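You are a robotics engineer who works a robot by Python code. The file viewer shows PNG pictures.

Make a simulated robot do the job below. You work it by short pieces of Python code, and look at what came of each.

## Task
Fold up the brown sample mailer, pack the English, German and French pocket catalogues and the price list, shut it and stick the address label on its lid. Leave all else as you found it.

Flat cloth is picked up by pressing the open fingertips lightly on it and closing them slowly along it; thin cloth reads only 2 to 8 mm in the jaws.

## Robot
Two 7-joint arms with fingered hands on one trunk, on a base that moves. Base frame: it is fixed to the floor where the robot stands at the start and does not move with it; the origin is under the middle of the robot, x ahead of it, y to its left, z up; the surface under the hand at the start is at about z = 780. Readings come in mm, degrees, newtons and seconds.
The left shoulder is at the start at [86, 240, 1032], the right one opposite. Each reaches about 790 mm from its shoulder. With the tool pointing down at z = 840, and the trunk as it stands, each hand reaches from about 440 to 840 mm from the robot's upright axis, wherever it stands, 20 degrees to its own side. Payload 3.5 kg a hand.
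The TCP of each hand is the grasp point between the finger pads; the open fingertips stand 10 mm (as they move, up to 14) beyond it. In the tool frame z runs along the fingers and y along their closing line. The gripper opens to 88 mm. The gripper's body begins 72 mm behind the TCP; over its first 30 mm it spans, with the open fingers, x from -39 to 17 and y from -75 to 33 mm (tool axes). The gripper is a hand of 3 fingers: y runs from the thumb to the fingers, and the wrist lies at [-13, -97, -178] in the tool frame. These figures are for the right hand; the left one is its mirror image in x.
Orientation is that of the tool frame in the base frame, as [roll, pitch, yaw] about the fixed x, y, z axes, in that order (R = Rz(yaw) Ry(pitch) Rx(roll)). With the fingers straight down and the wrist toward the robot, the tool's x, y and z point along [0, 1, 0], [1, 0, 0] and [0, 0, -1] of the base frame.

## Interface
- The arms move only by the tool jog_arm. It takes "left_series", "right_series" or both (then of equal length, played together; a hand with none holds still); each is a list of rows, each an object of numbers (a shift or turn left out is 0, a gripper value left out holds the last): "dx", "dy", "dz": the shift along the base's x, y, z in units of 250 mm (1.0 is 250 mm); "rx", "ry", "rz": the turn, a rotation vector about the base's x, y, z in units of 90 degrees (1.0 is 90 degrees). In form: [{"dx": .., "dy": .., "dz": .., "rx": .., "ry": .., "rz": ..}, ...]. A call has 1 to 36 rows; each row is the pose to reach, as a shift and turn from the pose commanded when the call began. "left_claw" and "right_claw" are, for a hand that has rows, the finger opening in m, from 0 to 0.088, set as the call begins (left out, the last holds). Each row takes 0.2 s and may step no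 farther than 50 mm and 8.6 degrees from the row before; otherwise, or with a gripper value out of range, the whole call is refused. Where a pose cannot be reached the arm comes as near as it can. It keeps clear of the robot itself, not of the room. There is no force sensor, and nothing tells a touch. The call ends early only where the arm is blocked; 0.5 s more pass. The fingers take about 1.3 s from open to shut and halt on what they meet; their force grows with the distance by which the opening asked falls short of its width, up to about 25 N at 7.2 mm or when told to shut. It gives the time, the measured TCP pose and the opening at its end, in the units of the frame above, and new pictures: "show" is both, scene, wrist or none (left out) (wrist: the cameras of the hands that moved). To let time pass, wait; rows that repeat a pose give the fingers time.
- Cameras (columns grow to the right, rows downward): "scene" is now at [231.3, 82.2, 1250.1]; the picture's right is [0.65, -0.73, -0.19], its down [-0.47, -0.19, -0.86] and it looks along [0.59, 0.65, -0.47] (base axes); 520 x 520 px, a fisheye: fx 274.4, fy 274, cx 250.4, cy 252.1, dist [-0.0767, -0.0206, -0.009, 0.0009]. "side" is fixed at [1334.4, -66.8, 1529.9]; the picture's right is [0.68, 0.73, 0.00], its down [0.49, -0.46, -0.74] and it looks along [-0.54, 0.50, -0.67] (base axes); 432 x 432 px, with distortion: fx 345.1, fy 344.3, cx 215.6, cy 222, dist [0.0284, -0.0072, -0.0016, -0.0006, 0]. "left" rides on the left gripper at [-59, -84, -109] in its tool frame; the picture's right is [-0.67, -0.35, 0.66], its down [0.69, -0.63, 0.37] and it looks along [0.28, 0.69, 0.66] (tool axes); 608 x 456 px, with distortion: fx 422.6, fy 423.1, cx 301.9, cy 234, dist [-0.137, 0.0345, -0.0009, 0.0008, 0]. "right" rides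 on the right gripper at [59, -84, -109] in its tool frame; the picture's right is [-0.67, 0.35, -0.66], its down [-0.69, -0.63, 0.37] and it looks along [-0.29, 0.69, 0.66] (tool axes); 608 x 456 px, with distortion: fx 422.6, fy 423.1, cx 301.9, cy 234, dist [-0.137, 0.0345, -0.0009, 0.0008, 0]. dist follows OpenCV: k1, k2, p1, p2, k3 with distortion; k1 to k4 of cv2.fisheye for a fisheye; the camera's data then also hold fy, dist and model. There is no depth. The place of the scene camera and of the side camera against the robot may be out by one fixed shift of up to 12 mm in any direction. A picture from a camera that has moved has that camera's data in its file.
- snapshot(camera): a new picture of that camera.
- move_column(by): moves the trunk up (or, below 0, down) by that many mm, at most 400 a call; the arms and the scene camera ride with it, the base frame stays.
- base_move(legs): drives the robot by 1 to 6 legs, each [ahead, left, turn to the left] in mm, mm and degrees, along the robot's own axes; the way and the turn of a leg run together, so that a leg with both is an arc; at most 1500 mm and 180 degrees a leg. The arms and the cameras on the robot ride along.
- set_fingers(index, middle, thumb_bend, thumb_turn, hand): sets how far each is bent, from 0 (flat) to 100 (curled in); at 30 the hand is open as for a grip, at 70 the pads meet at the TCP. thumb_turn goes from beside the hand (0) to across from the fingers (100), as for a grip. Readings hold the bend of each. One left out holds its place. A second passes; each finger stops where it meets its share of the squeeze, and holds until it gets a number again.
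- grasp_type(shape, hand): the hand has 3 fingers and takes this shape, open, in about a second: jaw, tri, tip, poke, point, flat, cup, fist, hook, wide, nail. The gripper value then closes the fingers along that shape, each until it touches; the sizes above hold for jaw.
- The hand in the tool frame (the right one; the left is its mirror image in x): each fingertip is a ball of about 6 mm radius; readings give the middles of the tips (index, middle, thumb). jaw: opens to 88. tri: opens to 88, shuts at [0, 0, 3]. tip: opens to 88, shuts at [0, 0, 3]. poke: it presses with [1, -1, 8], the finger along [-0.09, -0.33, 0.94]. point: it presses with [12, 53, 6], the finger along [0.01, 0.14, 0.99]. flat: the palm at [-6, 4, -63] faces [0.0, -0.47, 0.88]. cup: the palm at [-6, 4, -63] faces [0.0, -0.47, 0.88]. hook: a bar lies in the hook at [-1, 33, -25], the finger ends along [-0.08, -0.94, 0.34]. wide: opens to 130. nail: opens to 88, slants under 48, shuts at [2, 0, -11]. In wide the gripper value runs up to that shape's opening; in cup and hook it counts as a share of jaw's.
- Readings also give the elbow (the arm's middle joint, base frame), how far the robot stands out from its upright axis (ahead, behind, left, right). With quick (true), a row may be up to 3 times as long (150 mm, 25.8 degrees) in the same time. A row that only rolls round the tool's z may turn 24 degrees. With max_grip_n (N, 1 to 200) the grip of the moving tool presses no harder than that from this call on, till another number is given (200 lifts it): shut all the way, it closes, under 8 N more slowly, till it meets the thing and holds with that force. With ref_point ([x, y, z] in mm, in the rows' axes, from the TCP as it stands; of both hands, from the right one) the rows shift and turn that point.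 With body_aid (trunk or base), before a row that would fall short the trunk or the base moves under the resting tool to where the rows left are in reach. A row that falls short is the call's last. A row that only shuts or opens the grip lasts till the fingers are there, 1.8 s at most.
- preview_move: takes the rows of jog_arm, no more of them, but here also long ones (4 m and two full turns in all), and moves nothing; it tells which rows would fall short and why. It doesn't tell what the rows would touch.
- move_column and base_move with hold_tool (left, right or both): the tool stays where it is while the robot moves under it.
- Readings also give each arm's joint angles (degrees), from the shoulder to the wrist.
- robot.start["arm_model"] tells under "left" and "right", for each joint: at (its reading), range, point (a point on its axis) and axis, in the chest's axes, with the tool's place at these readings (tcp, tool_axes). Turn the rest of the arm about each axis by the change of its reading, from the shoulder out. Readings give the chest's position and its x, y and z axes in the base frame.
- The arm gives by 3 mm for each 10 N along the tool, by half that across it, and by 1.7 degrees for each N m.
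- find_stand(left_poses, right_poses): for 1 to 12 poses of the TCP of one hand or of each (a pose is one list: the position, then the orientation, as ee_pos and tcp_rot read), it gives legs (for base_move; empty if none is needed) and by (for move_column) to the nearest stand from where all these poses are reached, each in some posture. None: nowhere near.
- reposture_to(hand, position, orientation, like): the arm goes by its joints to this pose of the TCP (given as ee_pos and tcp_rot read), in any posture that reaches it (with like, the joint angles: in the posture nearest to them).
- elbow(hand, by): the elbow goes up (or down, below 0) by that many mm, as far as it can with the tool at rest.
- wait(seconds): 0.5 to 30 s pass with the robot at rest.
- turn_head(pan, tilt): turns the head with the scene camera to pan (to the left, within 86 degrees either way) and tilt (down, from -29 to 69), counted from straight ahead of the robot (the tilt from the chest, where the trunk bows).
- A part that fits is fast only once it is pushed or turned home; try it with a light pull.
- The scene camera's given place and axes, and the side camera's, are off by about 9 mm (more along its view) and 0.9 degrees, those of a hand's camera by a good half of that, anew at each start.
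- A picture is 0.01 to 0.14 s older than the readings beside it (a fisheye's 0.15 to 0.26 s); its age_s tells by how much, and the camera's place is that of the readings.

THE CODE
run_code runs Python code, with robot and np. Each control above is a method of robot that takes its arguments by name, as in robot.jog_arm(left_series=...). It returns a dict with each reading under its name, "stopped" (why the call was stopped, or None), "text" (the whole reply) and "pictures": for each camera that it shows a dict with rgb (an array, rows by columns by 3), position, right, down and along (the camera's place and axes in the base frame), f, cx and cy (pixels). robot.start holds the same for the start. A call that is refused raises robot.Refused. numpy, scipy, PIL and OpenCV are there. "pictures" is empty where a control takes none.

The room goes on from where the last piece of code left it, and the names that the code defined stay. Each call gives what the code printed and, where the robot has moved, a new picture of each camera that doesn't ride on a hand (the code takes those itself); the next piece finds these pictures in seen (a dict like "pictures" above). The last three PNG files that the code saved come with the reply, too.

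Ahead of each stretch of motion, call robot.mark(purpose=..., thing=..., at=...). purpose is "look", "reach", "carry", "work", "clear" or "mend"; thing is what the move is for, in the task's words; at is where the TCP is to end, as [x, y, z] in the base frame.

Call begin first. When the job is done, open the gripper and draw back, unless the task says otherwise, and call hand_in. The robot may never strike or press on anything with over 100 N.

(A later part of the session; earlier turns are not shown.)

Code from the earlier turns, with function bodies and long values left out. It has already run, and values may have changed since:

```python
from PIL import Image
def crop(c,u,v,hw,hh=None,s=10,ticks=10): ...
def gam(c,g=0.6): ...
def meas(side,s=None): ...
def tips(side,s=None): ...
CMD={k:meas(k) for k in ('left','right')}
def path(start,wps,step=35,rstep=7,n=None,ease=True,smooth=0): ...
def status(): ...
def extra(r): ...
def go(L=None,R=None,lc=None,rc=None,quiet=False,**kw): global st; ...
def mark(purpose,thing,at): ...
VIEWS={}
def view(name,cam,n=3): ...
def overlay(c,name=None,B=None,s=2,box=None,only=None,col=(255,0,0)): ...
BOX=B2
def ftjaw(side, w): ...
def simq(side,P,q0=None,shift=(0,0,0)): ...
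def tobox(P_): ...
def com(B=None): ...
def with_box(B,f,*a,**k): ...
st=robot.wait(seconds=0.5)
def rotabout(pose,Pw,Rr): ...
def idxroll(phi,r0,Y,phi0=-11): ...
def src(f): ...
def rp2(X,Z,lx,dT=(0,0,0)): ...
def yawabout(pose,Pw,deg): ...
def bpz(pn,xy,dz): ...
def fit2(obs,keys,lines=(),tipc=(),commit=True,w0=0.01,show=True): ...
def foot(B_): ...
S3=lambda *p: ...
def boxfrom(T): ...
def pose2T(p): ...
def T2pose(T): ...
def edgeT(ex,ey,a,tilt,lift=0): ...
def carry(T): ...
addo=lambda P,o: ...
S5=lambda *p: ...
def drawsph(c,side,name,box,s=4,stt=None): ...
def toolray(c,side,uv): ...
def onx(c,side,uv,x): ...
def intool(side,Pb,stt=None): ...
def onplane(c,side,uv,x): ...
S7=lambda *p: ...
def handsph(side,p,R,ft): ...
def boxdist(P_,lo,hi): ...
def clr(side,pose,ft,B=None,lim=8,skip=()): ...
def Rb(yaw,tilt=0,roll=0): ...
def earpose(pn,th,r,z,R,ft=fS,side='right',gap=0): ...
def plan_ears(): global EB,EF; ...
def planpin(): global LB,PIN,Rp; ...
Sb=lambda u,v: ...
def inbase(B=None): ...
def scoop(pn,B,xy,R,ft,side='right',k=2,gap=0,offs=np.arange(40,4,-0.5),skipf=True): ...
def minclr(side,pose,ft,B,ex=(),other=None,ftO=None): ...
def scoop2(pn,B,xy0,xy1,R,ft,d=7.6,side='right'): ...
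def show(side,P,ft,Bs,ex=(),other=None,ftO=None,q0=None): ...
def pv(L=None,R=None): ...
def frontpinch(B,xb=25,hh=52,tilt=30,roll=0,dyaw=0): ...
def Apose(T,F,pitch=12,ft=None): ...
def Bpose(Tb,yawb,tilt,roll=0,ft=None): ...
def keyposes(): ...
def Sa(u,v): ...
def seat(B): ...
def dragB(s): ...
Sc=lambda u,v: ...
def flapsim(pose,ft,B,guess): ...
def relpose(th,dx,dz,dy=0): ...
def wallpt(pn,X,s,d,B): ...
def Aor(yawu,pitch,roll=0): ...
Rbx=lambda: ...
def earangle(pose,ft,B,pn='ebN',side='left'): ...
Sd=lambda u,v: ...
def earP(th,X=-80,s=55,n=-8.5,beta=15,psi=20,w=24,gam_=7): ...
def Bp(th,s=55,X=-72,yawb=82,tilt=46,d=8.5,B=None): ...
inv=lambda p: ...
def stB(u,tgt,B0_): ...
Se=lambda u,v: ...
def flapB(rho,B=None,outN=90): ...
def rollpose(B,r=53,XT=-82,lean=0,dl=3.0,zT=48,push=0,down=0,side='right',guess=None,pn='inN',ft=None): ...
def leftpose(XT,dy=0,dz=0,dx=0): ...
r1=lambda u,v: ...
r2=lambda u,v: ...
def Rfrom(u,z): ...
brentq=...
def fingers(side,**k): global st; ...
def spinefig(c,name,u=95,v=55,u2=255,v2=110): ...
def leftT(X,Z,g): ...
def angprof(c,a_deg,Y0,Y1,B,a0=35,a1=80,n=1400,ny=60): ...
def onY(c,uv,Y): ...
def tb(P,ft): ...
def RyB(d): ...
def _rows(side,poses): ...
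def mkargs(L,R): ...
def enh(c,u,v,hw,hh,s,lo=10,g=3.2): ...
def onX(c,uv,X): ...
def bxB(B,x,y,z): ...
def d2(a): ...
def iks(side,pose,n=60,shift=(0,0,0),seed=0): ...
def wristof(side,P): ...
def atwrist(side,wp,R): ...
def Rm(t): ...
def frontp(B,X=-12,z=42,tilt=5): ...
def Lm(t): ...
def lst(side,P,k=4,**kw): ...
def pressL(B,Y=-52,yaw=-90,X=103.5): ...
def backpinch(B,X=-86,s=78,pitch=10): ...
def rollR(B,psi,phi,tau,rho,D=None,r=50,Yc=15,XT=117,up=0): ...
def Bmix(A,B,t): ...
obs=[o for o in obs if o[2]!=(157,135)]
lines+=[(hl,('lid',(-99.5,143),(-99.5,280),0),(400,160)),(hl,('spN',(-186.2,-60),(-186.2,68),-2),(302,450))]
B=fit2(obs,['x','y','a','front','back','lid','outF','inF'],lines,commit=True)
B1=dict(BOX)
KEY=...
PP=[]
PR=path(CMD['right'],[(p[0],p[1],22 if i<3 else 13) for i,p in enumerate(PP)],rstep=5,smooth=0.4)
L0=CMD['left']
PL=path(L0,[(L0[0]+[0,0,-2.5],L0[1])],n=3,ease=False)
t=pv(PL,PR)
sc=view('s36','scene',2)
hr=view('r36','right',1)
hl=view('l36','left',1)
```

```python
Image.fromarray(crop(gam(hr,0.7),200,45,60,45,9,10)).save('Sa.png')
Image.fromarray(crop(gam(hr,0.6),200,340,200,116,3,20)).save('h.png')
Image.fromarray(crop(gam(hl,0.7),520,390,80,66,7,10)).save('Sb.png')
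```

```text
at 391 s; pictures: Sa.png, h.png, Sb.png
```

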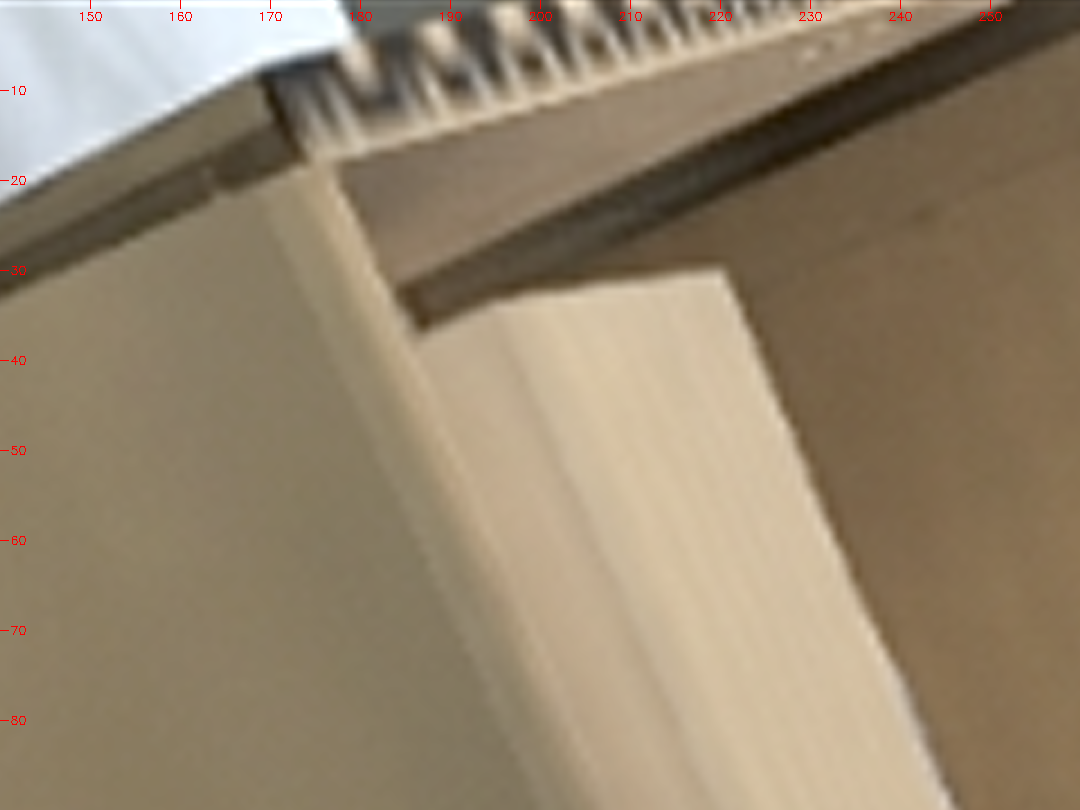

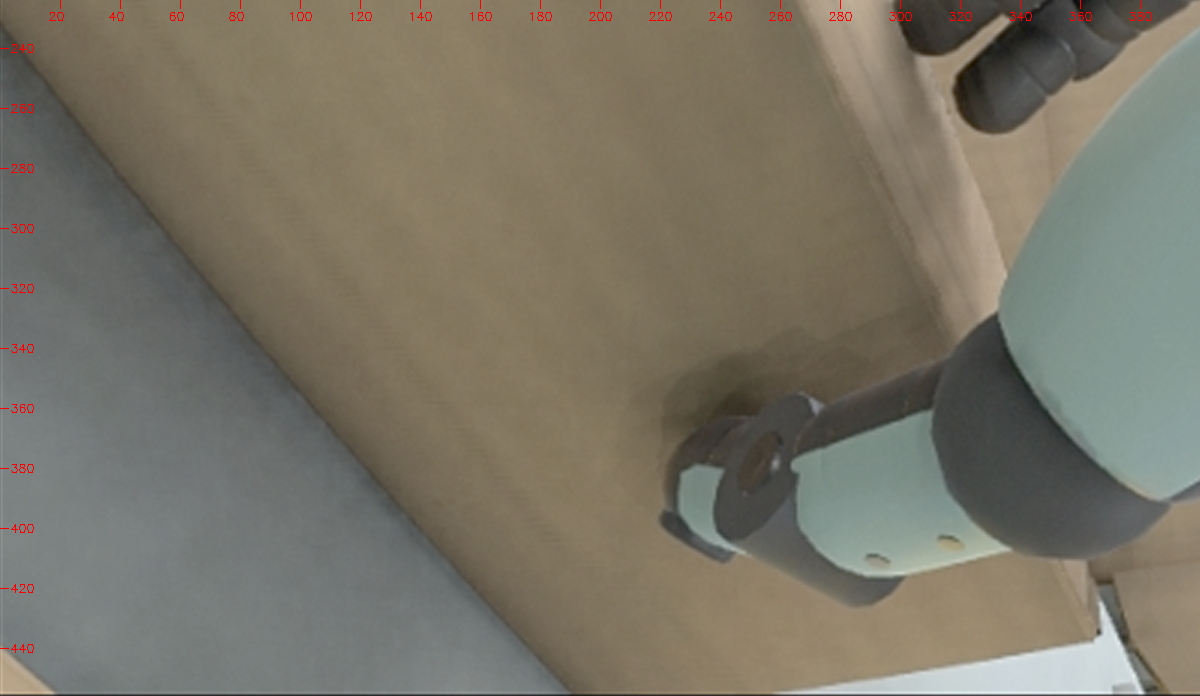

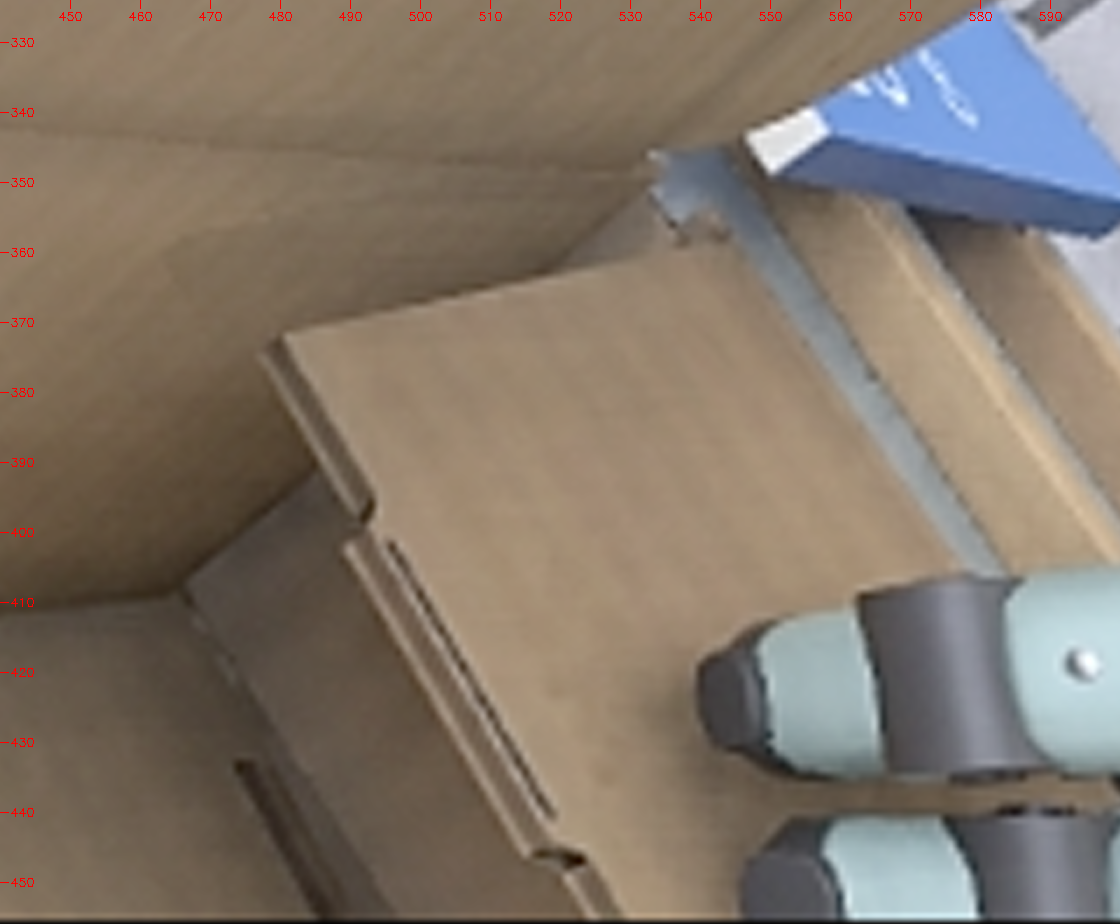

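```python
obs=[(hr,('outF',(179.7,-72.5),-2.4),(168.5,20)),(hr,('outF',(179.7,72.5),-2.4),(364.5,437.5)),(hr,('inF',(254.2,-66),-2.4),(220.3,30)),(hr,('front',(108.2,-140.5),-2.4),(169,7.7)),
     (hl,('back',(108.2,141.3),0),(533,349)),(hl,('base',(108.2,70),0),(466,408.5)),(hl,('base',(102,53),0),(473.5,433)),(hl,('inF',(254.2,66),-2.4),(481,371.5)),
     (sc,('front',(-108.2,-140.5),-1),(186.5,291)),(sc,('base',(110,-73),-3),(304.5,317.3)),(sc,('front',(108.2,-140.5),-1),(309,303))]
lines=[(hr,('base',(111,-72),(111,72),-2),(10,242)),(hr,('base',(111,-72),(111,72),-2),(190,454)),(hr,('base',(111,-72),(111,72),-2),(100,354)),(hl,('base',(-100,70),(100,70),0),(305,424))]
B=fit2(obs,['x','y','a','front','back','outF','inF','dz','pitch','roll'],lines,commit=False)
B=fit2(obs,['x','y','a','front','back','outF','inF','dz'],lines,commit=False)
print(with_box(B,lambda: tobox(tips('right')).round(1)))
overlay(gam(hr,0.7),'h.png',B,2);
```

```text
{'x': -117.0, 'y': -3.7, 'a': -89.8, 'front': 88.1, 'back': 83.9, 'outF': 88.7, 'inF': 51.8, 'dz': 2.1, 'pitch': 0.0, 'roll': -0.9} resid [[1.9, 0.3], [-2.3, 0.1], [-1.8, -0.4], [-0.7, 0.5], [2.8, -2.4], [-0.6, 1.8], [-0.4, 0.4], [2.2, -1.8], [0.7, 2.0], [-2.6, 1.2], [-2.1, -0.7]] [-0.2, -0.3, 0.4, -0.1]
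{'x': -115.8, 'y': -3.4, 'a': -90.1, 'front': 88.5, 'back': 83.4, 'outF': 89.3, 'inF': 51.1, 'dz': 2.2} resid [[-1.1, -0.6], [1.1, -2.8], [-2.8, 0.1], [-3.8, 2.1], [4.5, -3.8], [0.4, 0.0], [0.2, -1.3], [3.4, -3.3], [0.6, 1.8], [-2.9, 1.0], [-2.5, -0.4]] [-0.1, 1.8, 1.6, 3.5]
[[ 54.2  15.   68.5]
 [ 58.6  28.6  72.6]
 [121.3  22.2  44.9]]
at 391 s; pictures: h.png
```

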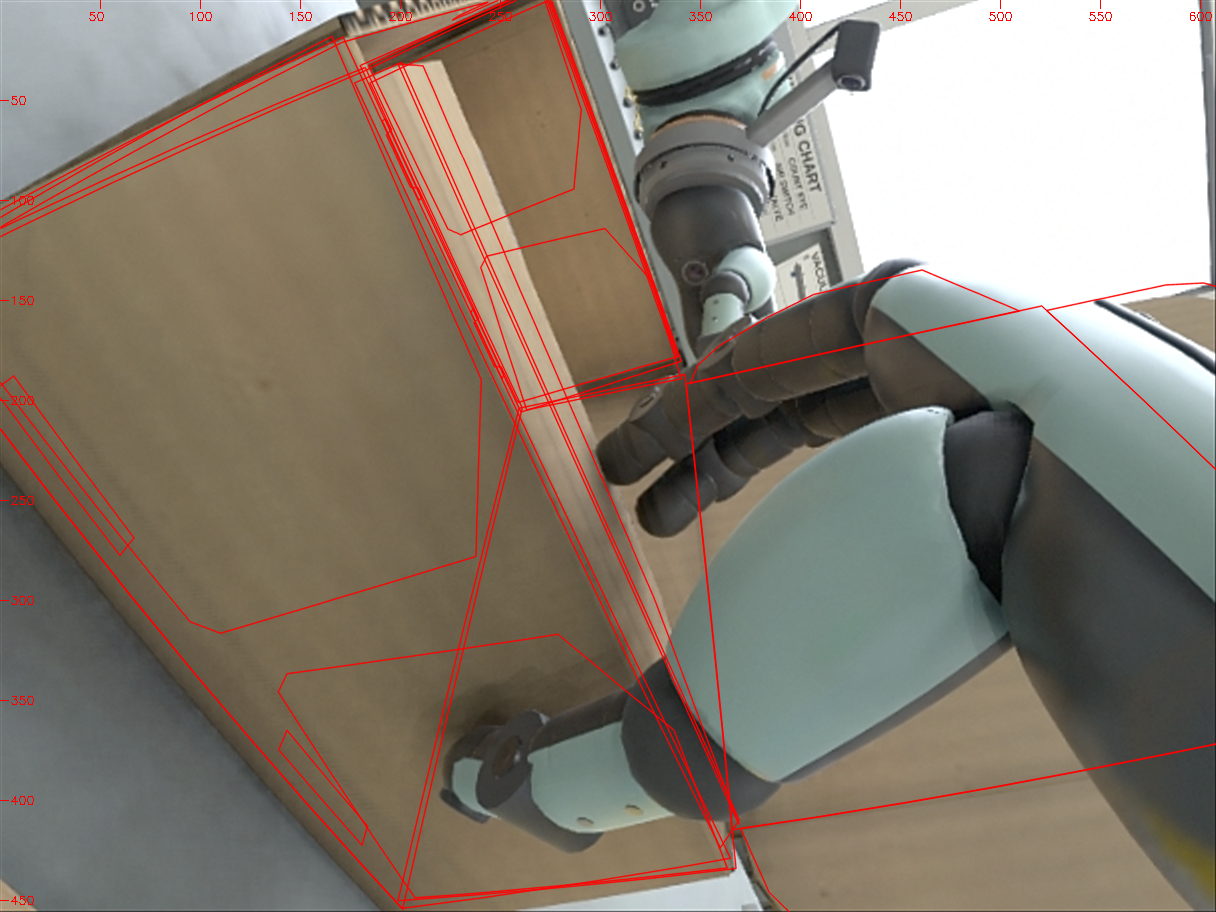

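```python
BOX.update(x=-116.3,y=-3.5,a=-90.0,front=88.3,back=83.7,outF=89.3,spF=52,inF=51,dz=0)
B1=dict(BOX)
def solveR(phi,tau,rho,w,Yc=21,XT=116.5):
    f=lambda r: rollR(B1,90,phi,tau,rho,None,r=r,Yc=Yc,XT=XT)[1]-w
    r=brentq(f,15,70); P,w_,Bn=rollR(B1,90,phi,tau,rho,None,r=r,Yc=Yc,XT=XT); return P,r,Bn
PA=[]
for phi,tau,rho,w in [(112,20,25,45),(121,18,26,42),(131,16,27,42),(138,14.5,28,42)]:
    P,r,Bn=solveR(phi,tau,rho,w); P=(P[0]+[0,0,1.0],P[1]); PA.append(P); print(phi,round(r),tobox(P[0]).round(1),clr('right',P,ftjaw('right',w),Bn,lim=5))
PB=[]
for phi,tau,r in [(151,10,46),(165,4.5,44),(178,-0.5,42),(180,-1,42)]:
    P,w,Bn=rollR(B1,90,phi,tau,28,None,r=r,Yc=21,XT=116.8); PB.append(P); print(phi,round(w),tobox(P[0]).round(1),clr('right',P,ftjaw('right',w),Bn,lim=5))
print(tobox(CMD['right'][0]),pv(None,PA+PB))
```

```text
112 41 [90.  18.  59.1] ['ebF:t_tip:1', 'outF:t_tip:-1', 'inF:i_tip:1']
121 40 [91. 18. 54.] ['ebF:t_tip:1', 'outF:t_tip:-1', 'inF:i_tip:1']
131 44 [90.7 18.  44.8] ['ebF:t_tip:1', 'outF:t_tip:-1', 'spF:t1:5', 'inF:i_tip:1']
138 49 [90.4 17.9 36.6] ['ebF:t_tip:1', 'outF:t_tip:-1', 'spF:t1:2', 'inF:i_tip:1']
151 32 [95.2 17.9 32.3] ['ebF:t_tip:1', 'outF:t_tip:-0', 'spF:t1:2', 'inF:i_tip:0']
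165 20 [100.2  17.9  29.8] ['ebF:t_tip:1', 'outF:t_tip:-0', 'spF:t1:2', 'inF:i_tip:0']
178 10 [105.   17.9  29.2] ['ebF:t_tip:1', 'outF:t_tip:-0', 'spF:t1:2', 'inF:i_tip:0']
180 8 [105.8  17.8  28.8] ['ebF:t_tip:1', 'outF:t_tip:-0', 'spF:t1:2', 'inF:i_tip:0']
[88.  19.8 58.7] every row is in reach
at 391 s; pictures: scene, side
```

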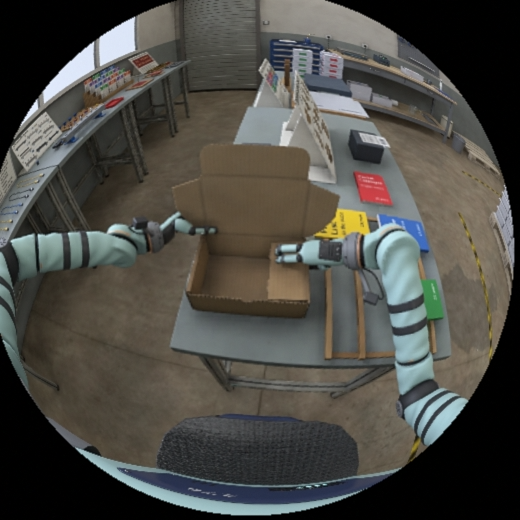

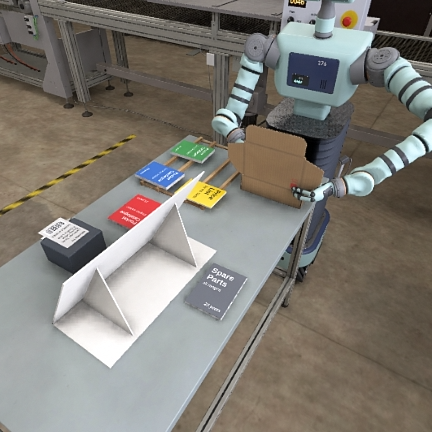

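```python
PB=[]
for phi,tau,r in [(155,8.5,45),(171,2.5,43),(180,-1,42)]:
    P,w,Bn=rollR(B1,90,phi,tau,28,None,r=r,Yc=21,XT=116.8); PB.append(P)
mark('work','right inner wall of the mailer',PB[-1][0])
go(None,PA,rc=42,quiet=True); print(tobox(tips('right')).round(1),meas('right')[0]-CMD['right'][0])
go(None,PB+[PB[-1]],rc=7)
BOX.update(outF=90,spF=75,inF=103)
print(tobox(tips('left')).round(1),tobox(tips('right')).round(1))
sc=view('s37','scene',2); hr=view('r37','right',1); hl=view('l37','left',2)
Image.fromarray(crop(gam(sc,0.7),290,265,90,70,6,20)).save('Sa.png')
overlay(gam(hr,0.7),'h.png',None,2); Image.fromarray(crop(gam(hl,0.6),520,390,88,66,7,10)).save('Sb.png')
```

```text
>> right joints allow a turn about the tool's z of: [40.0, -290.0]
[[ 60.5  14.1  40.2]
 [ 66.   26.3  46.3]
 [115.9  19.3  29.6]] [-1.1 -0.6  1.8]
  >> right joints allow a turn about the tool's z of: [60.0, -280.0]
left tcp [-34.2  79.1 861.3] off [-1.2 -1.9  2.6] ang 0.3 w 0.1 q [ 69.  64. -90.  92.  52.  26.  99.] elbow [-317.  398. 1064.]
    tips [[-32.6, 75.5, 865.5], [-34.6, 77.7, 852.7], [-42.8, 76.7, 863.0]] tool [[-5.0, 1.1, 2.7], [8.1, 0.5, 3.2], [-1.2, -8.8, 2.2]] [71.0, 71.0, 67.0, 100.0]
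right tcp [-100.1 -108.8  813.2] off [-1.6  0.5  2. ] ang 0.2 w 22.0 q [ 32.  17. -20. 111.  69. -95. -29.] elbow [-380. -356.  848.]
    tips [[-103.3, -91.9, 808.4], [-90.4, -93.3, 814.9], [-99.3, -120.8, 812.7]] tool [[4.9, 17.0, 2.5], [-9.5, 15.5, 2.8], [-0.4, -12.0, 1.0]] [60.0, 62.0, 62.0, 100.0]
[[-79.   83.7  83.1]
 [-81.2  81.7  70.3]
 [-80.2  73.5  80.6]] [[ 88.4  13.   26. ]
 [ 89.8  25.9  32.5]
 [117.3  17.   30.3]]
at 394 s; pictures: scene, side, Sa.png, h.png, Sb.png
```

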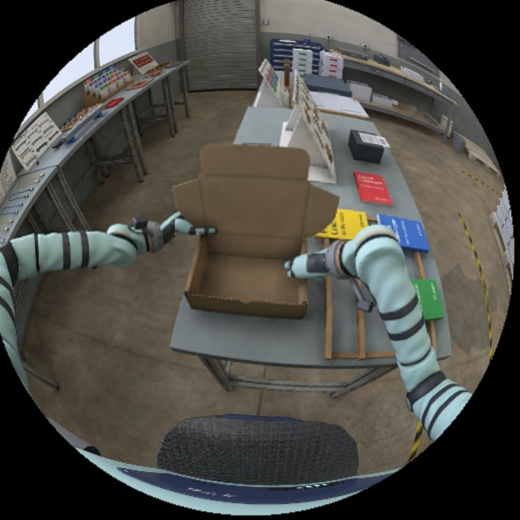

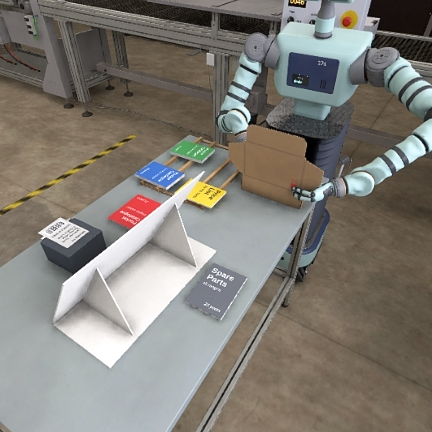

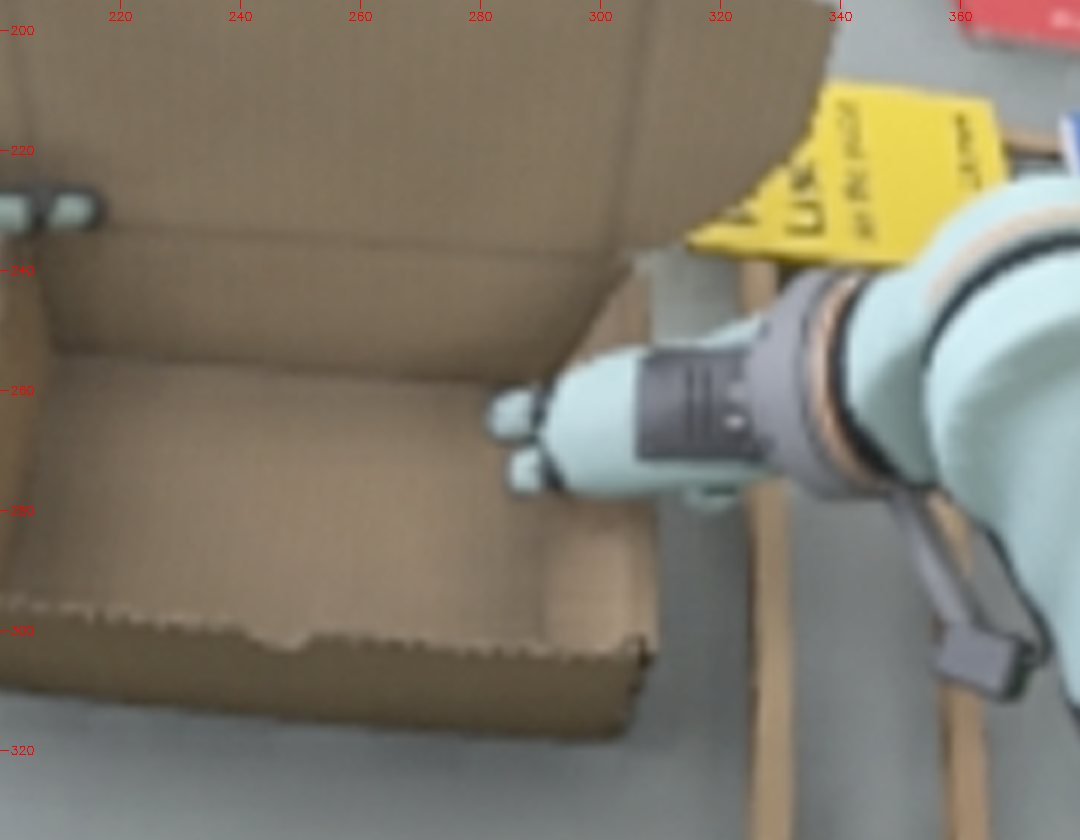

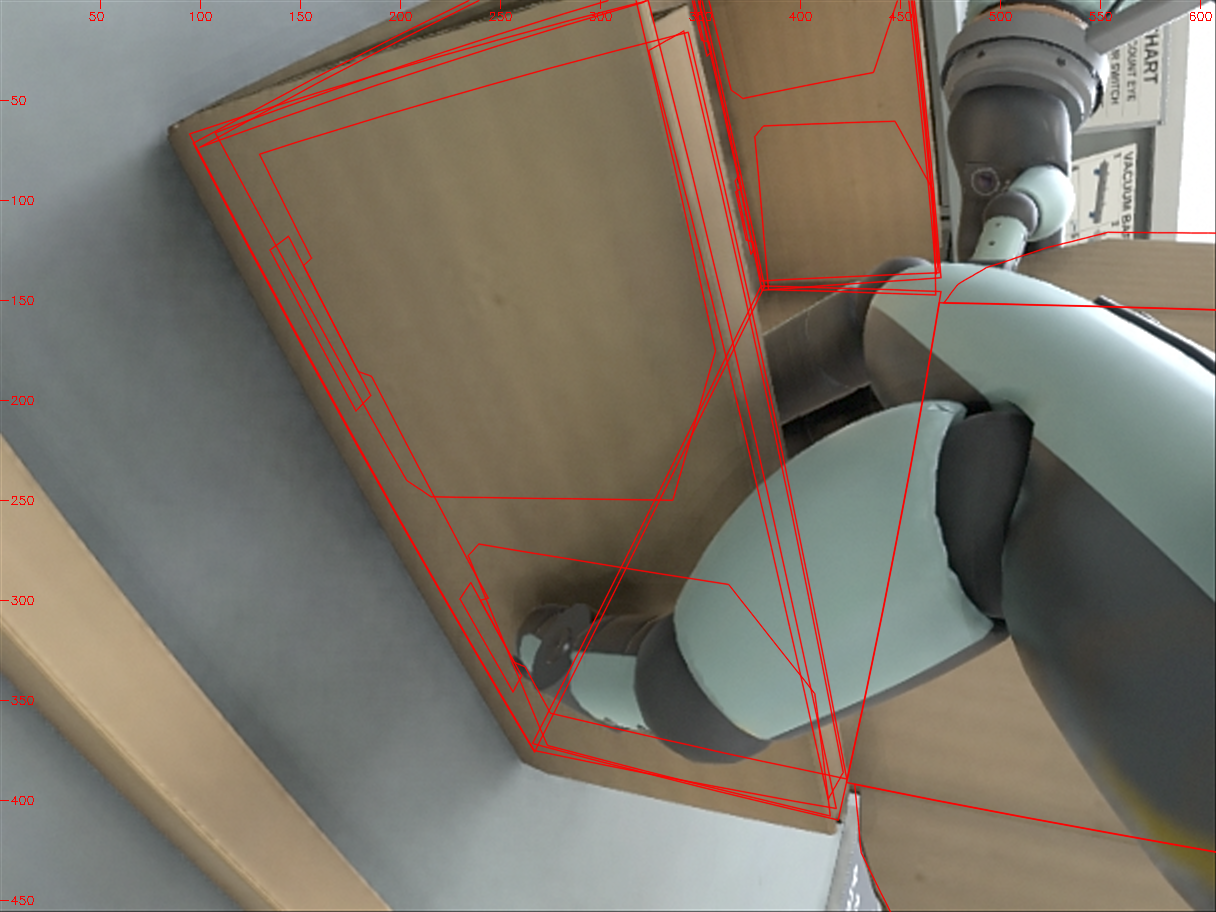

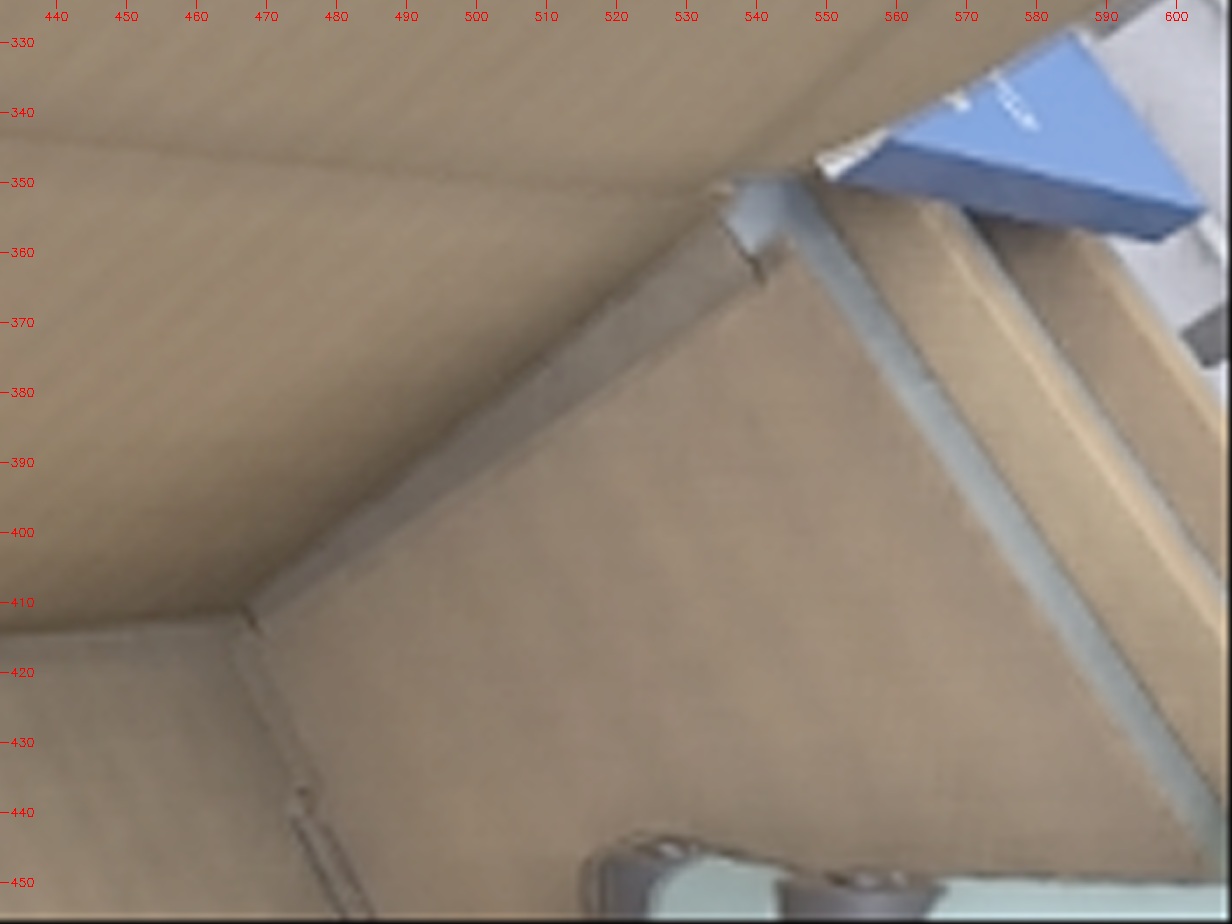

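```python
Image.fromarray(crop(gam(hr,0.7),320,30,50,30,12,10)).save('Sa.png')
Image.fromarray(crop(gam(hr,0.6),410,390,40,40,10,10)).save('h.png')
obs=[(hr,('base',(111,-73),-2.5),(84,65)),(hr,('base',(111,73),-2.5),(261,381)),(hr,('outF',(179.7,72.5),-2.4),(417,417)),
     (hl,('back',(108.2,141.3),0),(535,352)),(hl,('base',(108.2,70),0),(467,411)),(hl,('inF',(254.2,66),-2.4),(468.5,414)),(hl,('inF',(256.5,48),-2.4),(474,441))]
lines=[(hl,('base',(-100,70),(100,70),0),(433,414.5))]
B=fit2(obs,['x','y','a','back','outF','inF','dz'],lines,commit=False)
r=robot.snapshot(camera='right'); print({k:r[k] for k in ('t','right_gripper_width','right_fingertips') if k in r})
```

```text
{'x': -115.8, 'y': -3.9, 'a': -90.6, 'back': 83.5, 'outF': 88.2, 'inF': 102.7, 'dz': 0.3} resid [[0.8, 1.2], [0.4, -0.3], [-1.8, -0.4], [3.0, -2.5], [-0.1, 0.9], [-2.3, 1.7], [2.3, 0.9]] [-0.3]
{}
at 394 s; pictures: Sa.png, h.png
```

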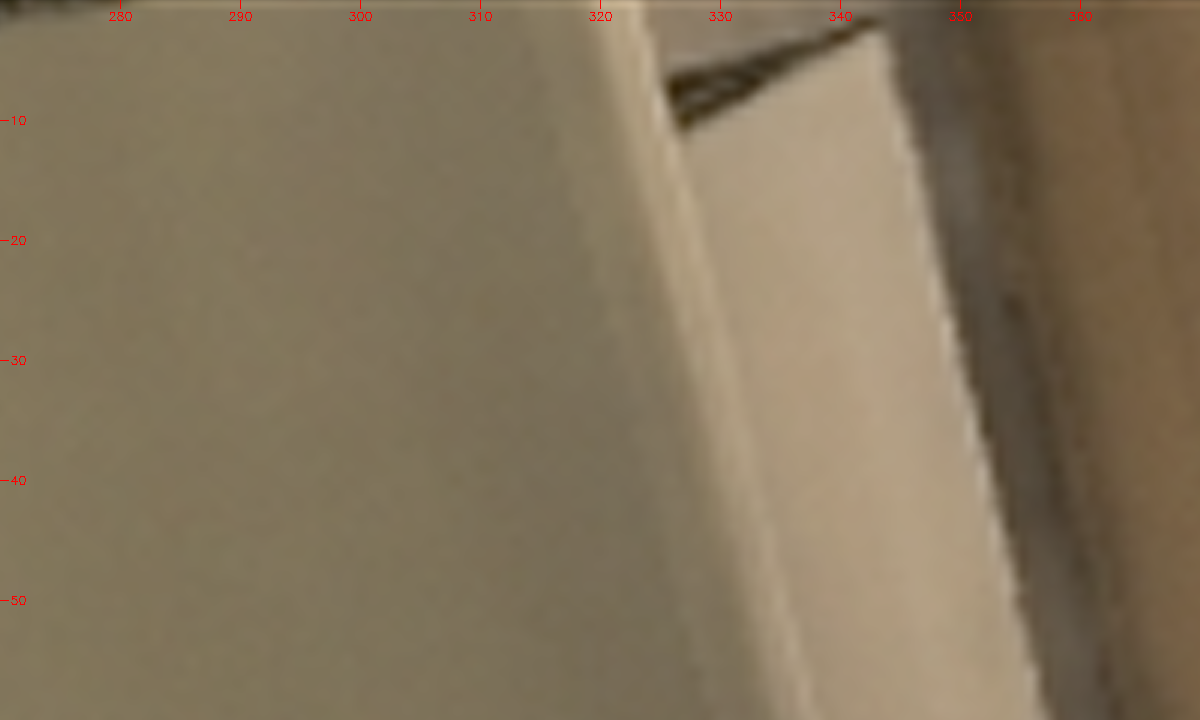

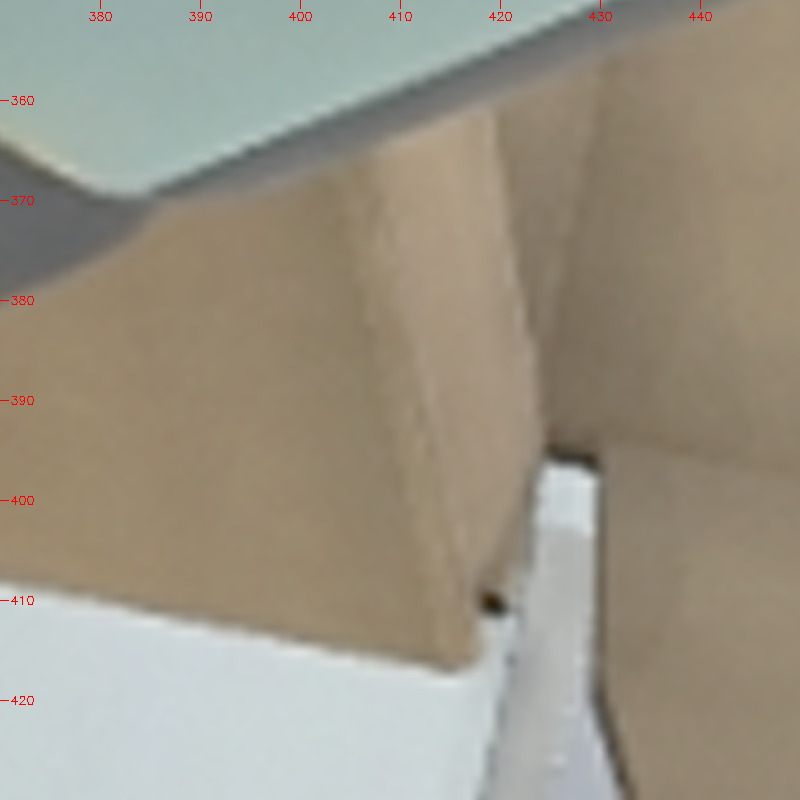

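```python
def wait(s=0.5):
    global st
    r=robot.wait(seconds=s); st=r; extra(r); return r
wait(0.5); status()
BOX.update(x=-115.8,y=-3.9,a=-90.6,back=83.5)
print(tobox(tips('right')).round(1))
for uv in [(327,11),(335,7),(343,3)]: print(onY(hr,uv,-68).round(2))
for uv in [(417,408.5),(420.5,402),(423.5,396)]: print(onY(hr,uv,68).round(2))
hl=view('l38','left',2); Image.fromarray(crop(gam(hl,0.6),500,410,60,46,10,10)).save('Sb.png')
```

```text
left tcp [-33.7  80.  862.2] off [-0.7 -1.   3.5] ang 0.5 w 0.1 q [ 69.  64. -90.  92.  52.  26.  99.] elbow [-317.  398. 1064.]
    tips [[-32.1, 76.4, 866.4], [-33.3, 79.4, 852.9], [-41.2, 77.7, 862.6]] tool [[-5.0, 1.1, 2.7], [8.9, 1.4, 2.5], [0.0, -7.5, 2.3]] [71.0, 71.0, 67.0, 100.0]
right tcp [ -98.4 -111.3  812.8] off [ 0.  -2.   1.6] ang 0.4 w 10.9 q [ 32.  18. -20. 111.  69. -95. -29.] elbow [-379. -357.  849.]
    tips [[-102.5, -102.5, 807.7], [-90.2, -102.9, 814.4], [-99.2, -118.4, 811.4]] tool [[5.9, 8.9, 2.4], [-8.1, 8.4, 2.2], [1.4, -7.1, 1.0]] [70.0, 68.0, 66.0, 100.0]
[[ 98.4  14.3  25.3]
 [ 98.7  26.6  32. ]
 [114.3  17.8  29. ]]
[ 97.1 -68.   64.2]
[ 94.  -68.   65.1]
[ 90.7 -68.   66. ]
[112.2  68.   70.1]
[109.3  68.   70.8]
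[106.5  68.   71.5]
at 395 s; pictures: scene, side, Sb.png
```

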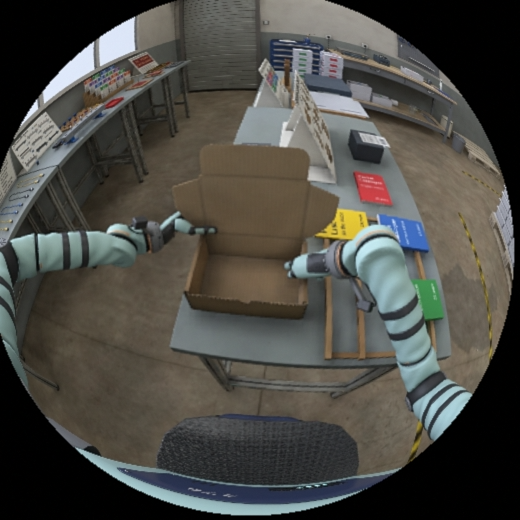

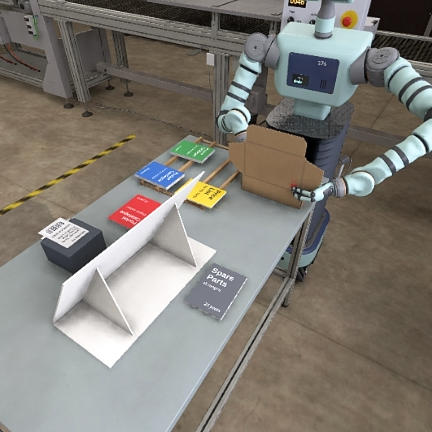

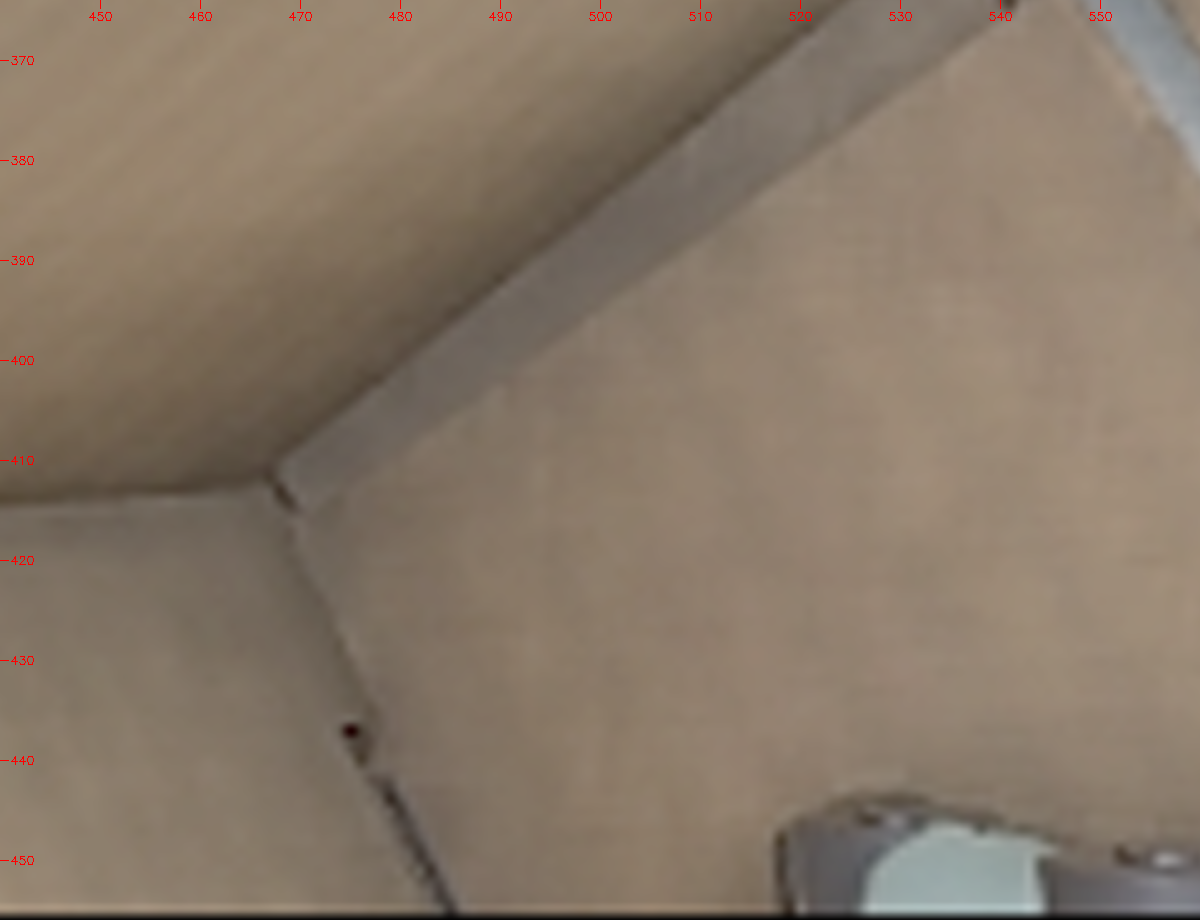

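```python
R5=CMD['right']; L5=CMD['left']
R6=(R5[0]+Rbx()@[1.2,0,-18],R5[1]); L6=(L5[0]+Rbx()@[0,-5.5,0.5],L5[1])
mark('work','top of the right inner wall of the mailer',R6[0])
go([L5]*2+path(L5,[L6],n=3,ease=False),path(R5,[R6],n=5,ease=False))
print(tobox(tips('right')).round(1),tobox(meas('right')[0]))
hr=view('r39','right',1); hl=view('l39','left',2)
Image.fromarray(crop(gam(hl,0.6),500,410,60,46,10,10)).save('Sb.png'); Image.fromarray(crop(gam(hr,0.7),304,228,304,228,2,50)).save('h.png')
```

```text
>> left joints allow a turn about the tool's z of: [90.0, -50.0]
  >> right joints allow a turn about the tool's z of: [50.0, -280.0]
left tcp [-39.1  81.6 862.2] off [-0.7  0.6  3. ] ang 0.5 w 0.1 q [ 68.  65. -90.  93.  53.  25.  98.] elbow [-319.  406. 1065.]
    tips [[-37.5, 77.9, 866.4], [-38.2, 80.3, 854.1], [-46.6, 79.3, 862.6]] tool [[-5.0, 1.1, 2.7], [7.5, 1.8, 3.0], [0.0, -7.5, 2.3]] [71.0, 71.0, 67.0, 100.0]
right tcp [ -99.2 -110.1  800.5] off [-0.8  0.4  7.3] ang 0.3 w 12.9 q [ 30.  17. -20. 110.  67. -92. -32.] elbow [-386. -356.  848.]
    tips [[-102.2, -101.2, 797.6], [-90.2, -101.2, 803.3], [-95.8, -117.6, 801.0]] tool [[3.9, 8.9, 1.0], [-9.3, 8.9, 1.7], [-3.2, -7.5, 1.3]] [70.0, 69.0, 65.0, 100.0]
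[[ 97.2  14.6  15.2]
 [ 97.   26.6  20.9]
 [113.5  21.2  18.6]] [106.   17.7  18.1]
at 396 s; pictures: scene, side, Sb.png, h.png
```

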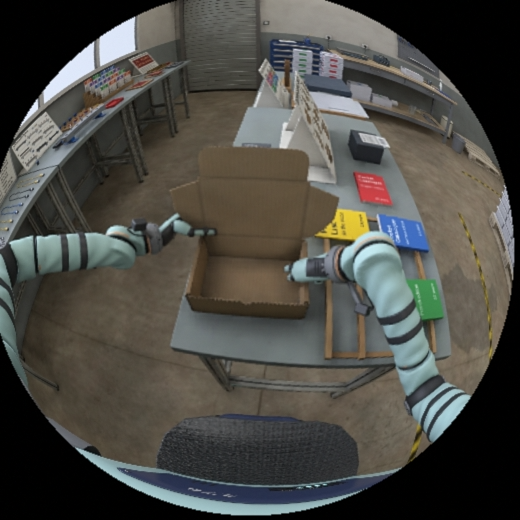

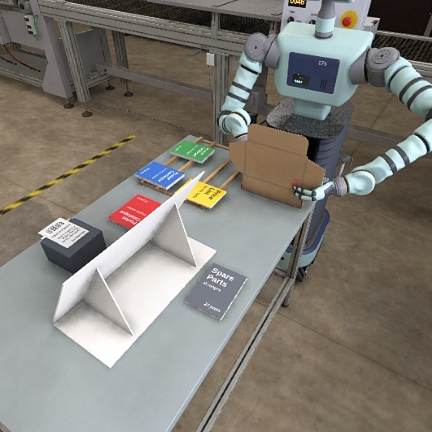

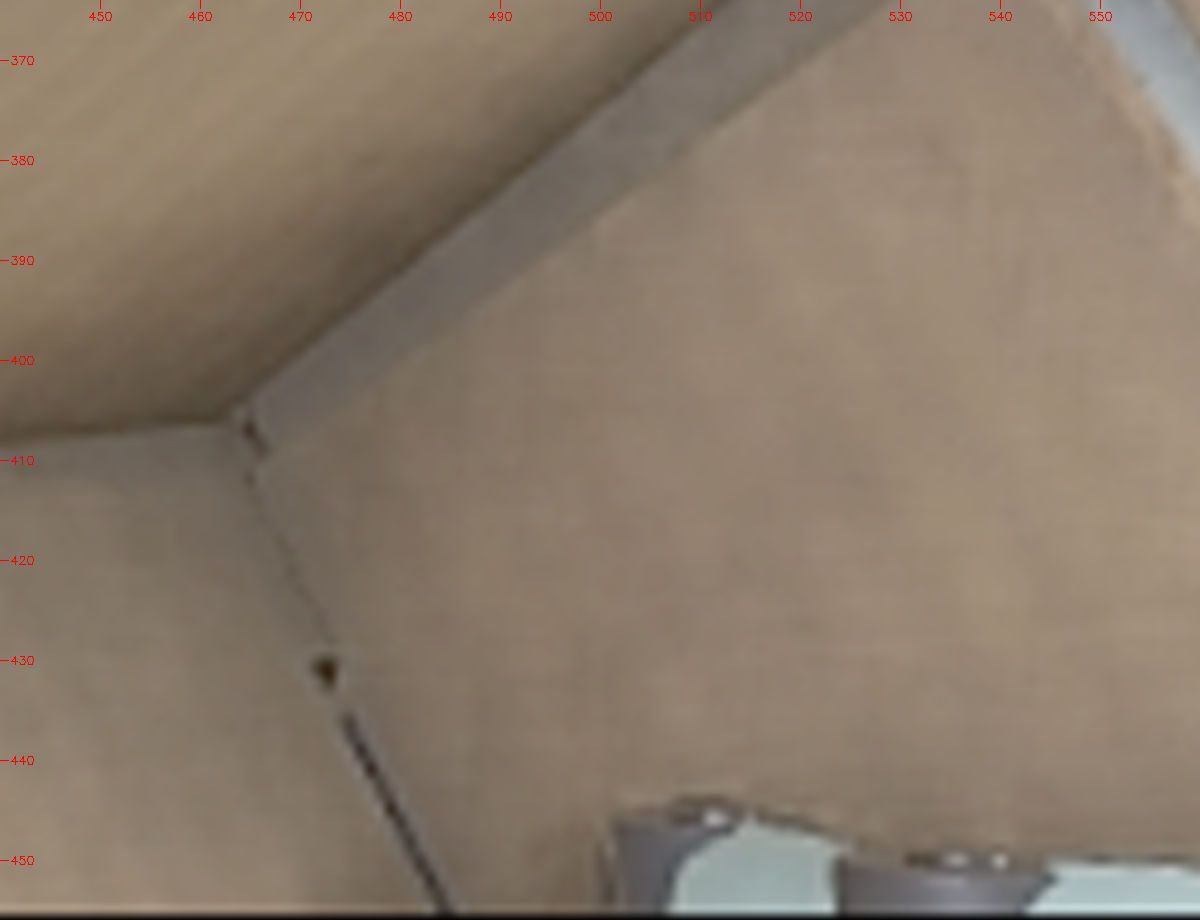

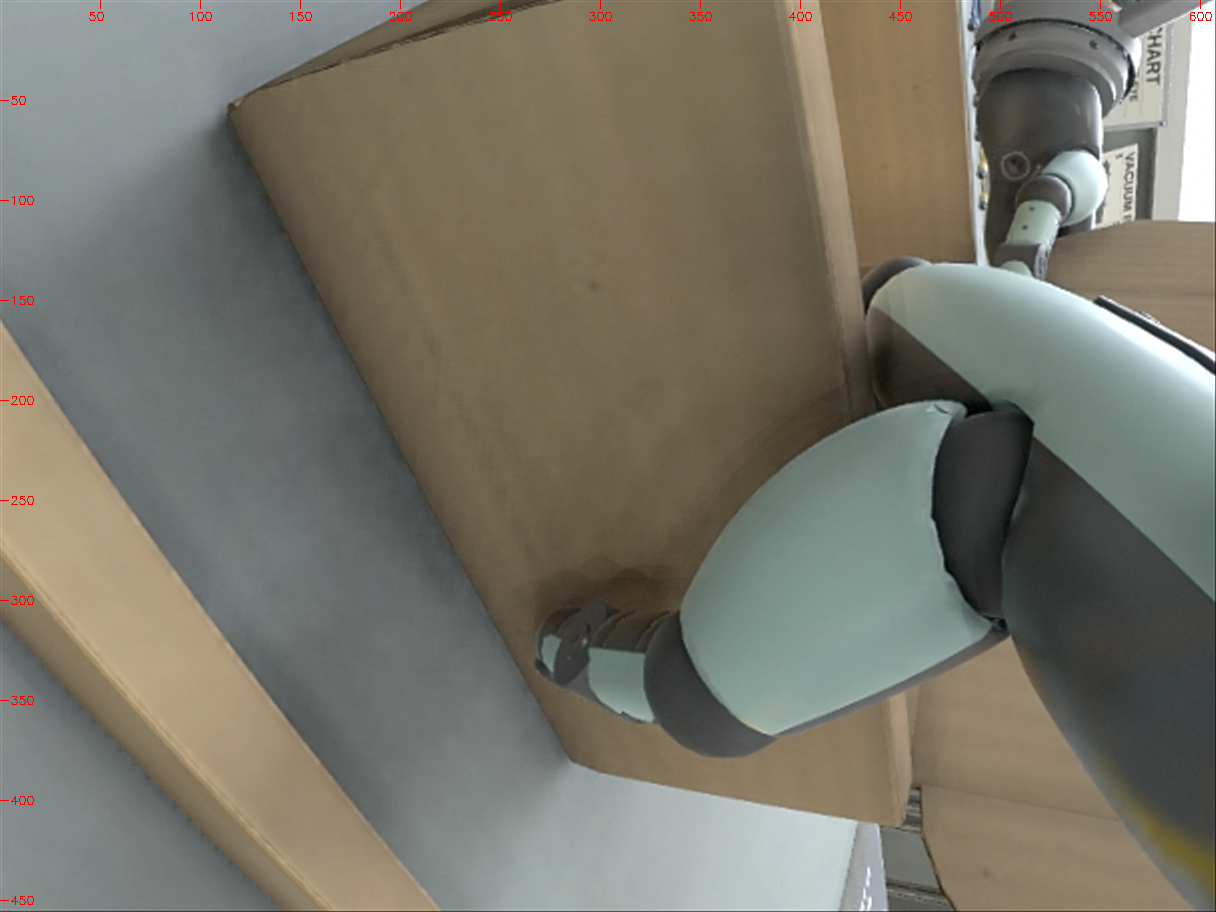

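```python
R6=CMD['right']; R7=(R6[0]+Rbx()@[0,0,-10],R6[1])
mark('work','top of the right inner wall of the mailer',R7[0])
go(None,path(R6,[R7],n=4,ease=False)+[R7],rc=0)
print(tobox(tips('right')).round(1),tobox(meas('right')[0]))
hr=view('r40','right',1); hl=view('l40','left',2)
Image.fromarray(crop(gam(hl,0.6),500,410,60,46,10,10)).save('Sb.png'); Image.fromarray(crop(gam(hr,0.7),304,228,304,228,2,50)).save('h.png')
Image.fromarray(np.hstack([crop(gam(VIEWS['r39'],0.6),448,395,22,28,12,10),crop(gam(hr,0.6),452,395,22,28,12,10)])).save('Sa.png')
```

```text
>> right joints allow a turn about the tool's z of: [50.0, -280.0]
left tcp [-38.   81.6 862.3] off [0.5 0.5 3.1] ang 0.6 w 0.1 q [ 68.  65. -90.  92.  53.  25.  98.] elbow [-321.  403. 1067.]
    tips [[-36.4, 77.9, 866.5], [-37.1, 80.2, 854.2], [-45.5, 79.3, 862.6]] tool [[-5.0, 1.1, 2.7], [7.5, 1.8, 3.0], [0.0, -7.5, 2.3]] [71.0, 71.0, 67.0, 100.0]
right tcp [ -98.9 -110.4  795.5] off [-0.4  0.1 12.3] ang 0.4 w 12.2 q [ 30.  16. -20. 109.  66. -92. -33.] elbow [-391. -353.  843.]
    tips [[-102.2, -102.7, 793.6], [-90.7, -102.3, 798.9], [-96.1, -118.1, 797.9]] tool [[3.8, 7.7, 0.0], [-8.8, 8.1, 0.8], [-3.6, -7.7, -0.7]] [71.0, 70.0, 64.0, 100.0]
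[[ 98.7  14.6  11.2]
 [ 98.1  26.1  16.5]
 [114.   20.9  15.5]] [106.3  18.   13.1]
at 397 s; pictures: scene, side, Sb.png, h.png, Sa.png
```

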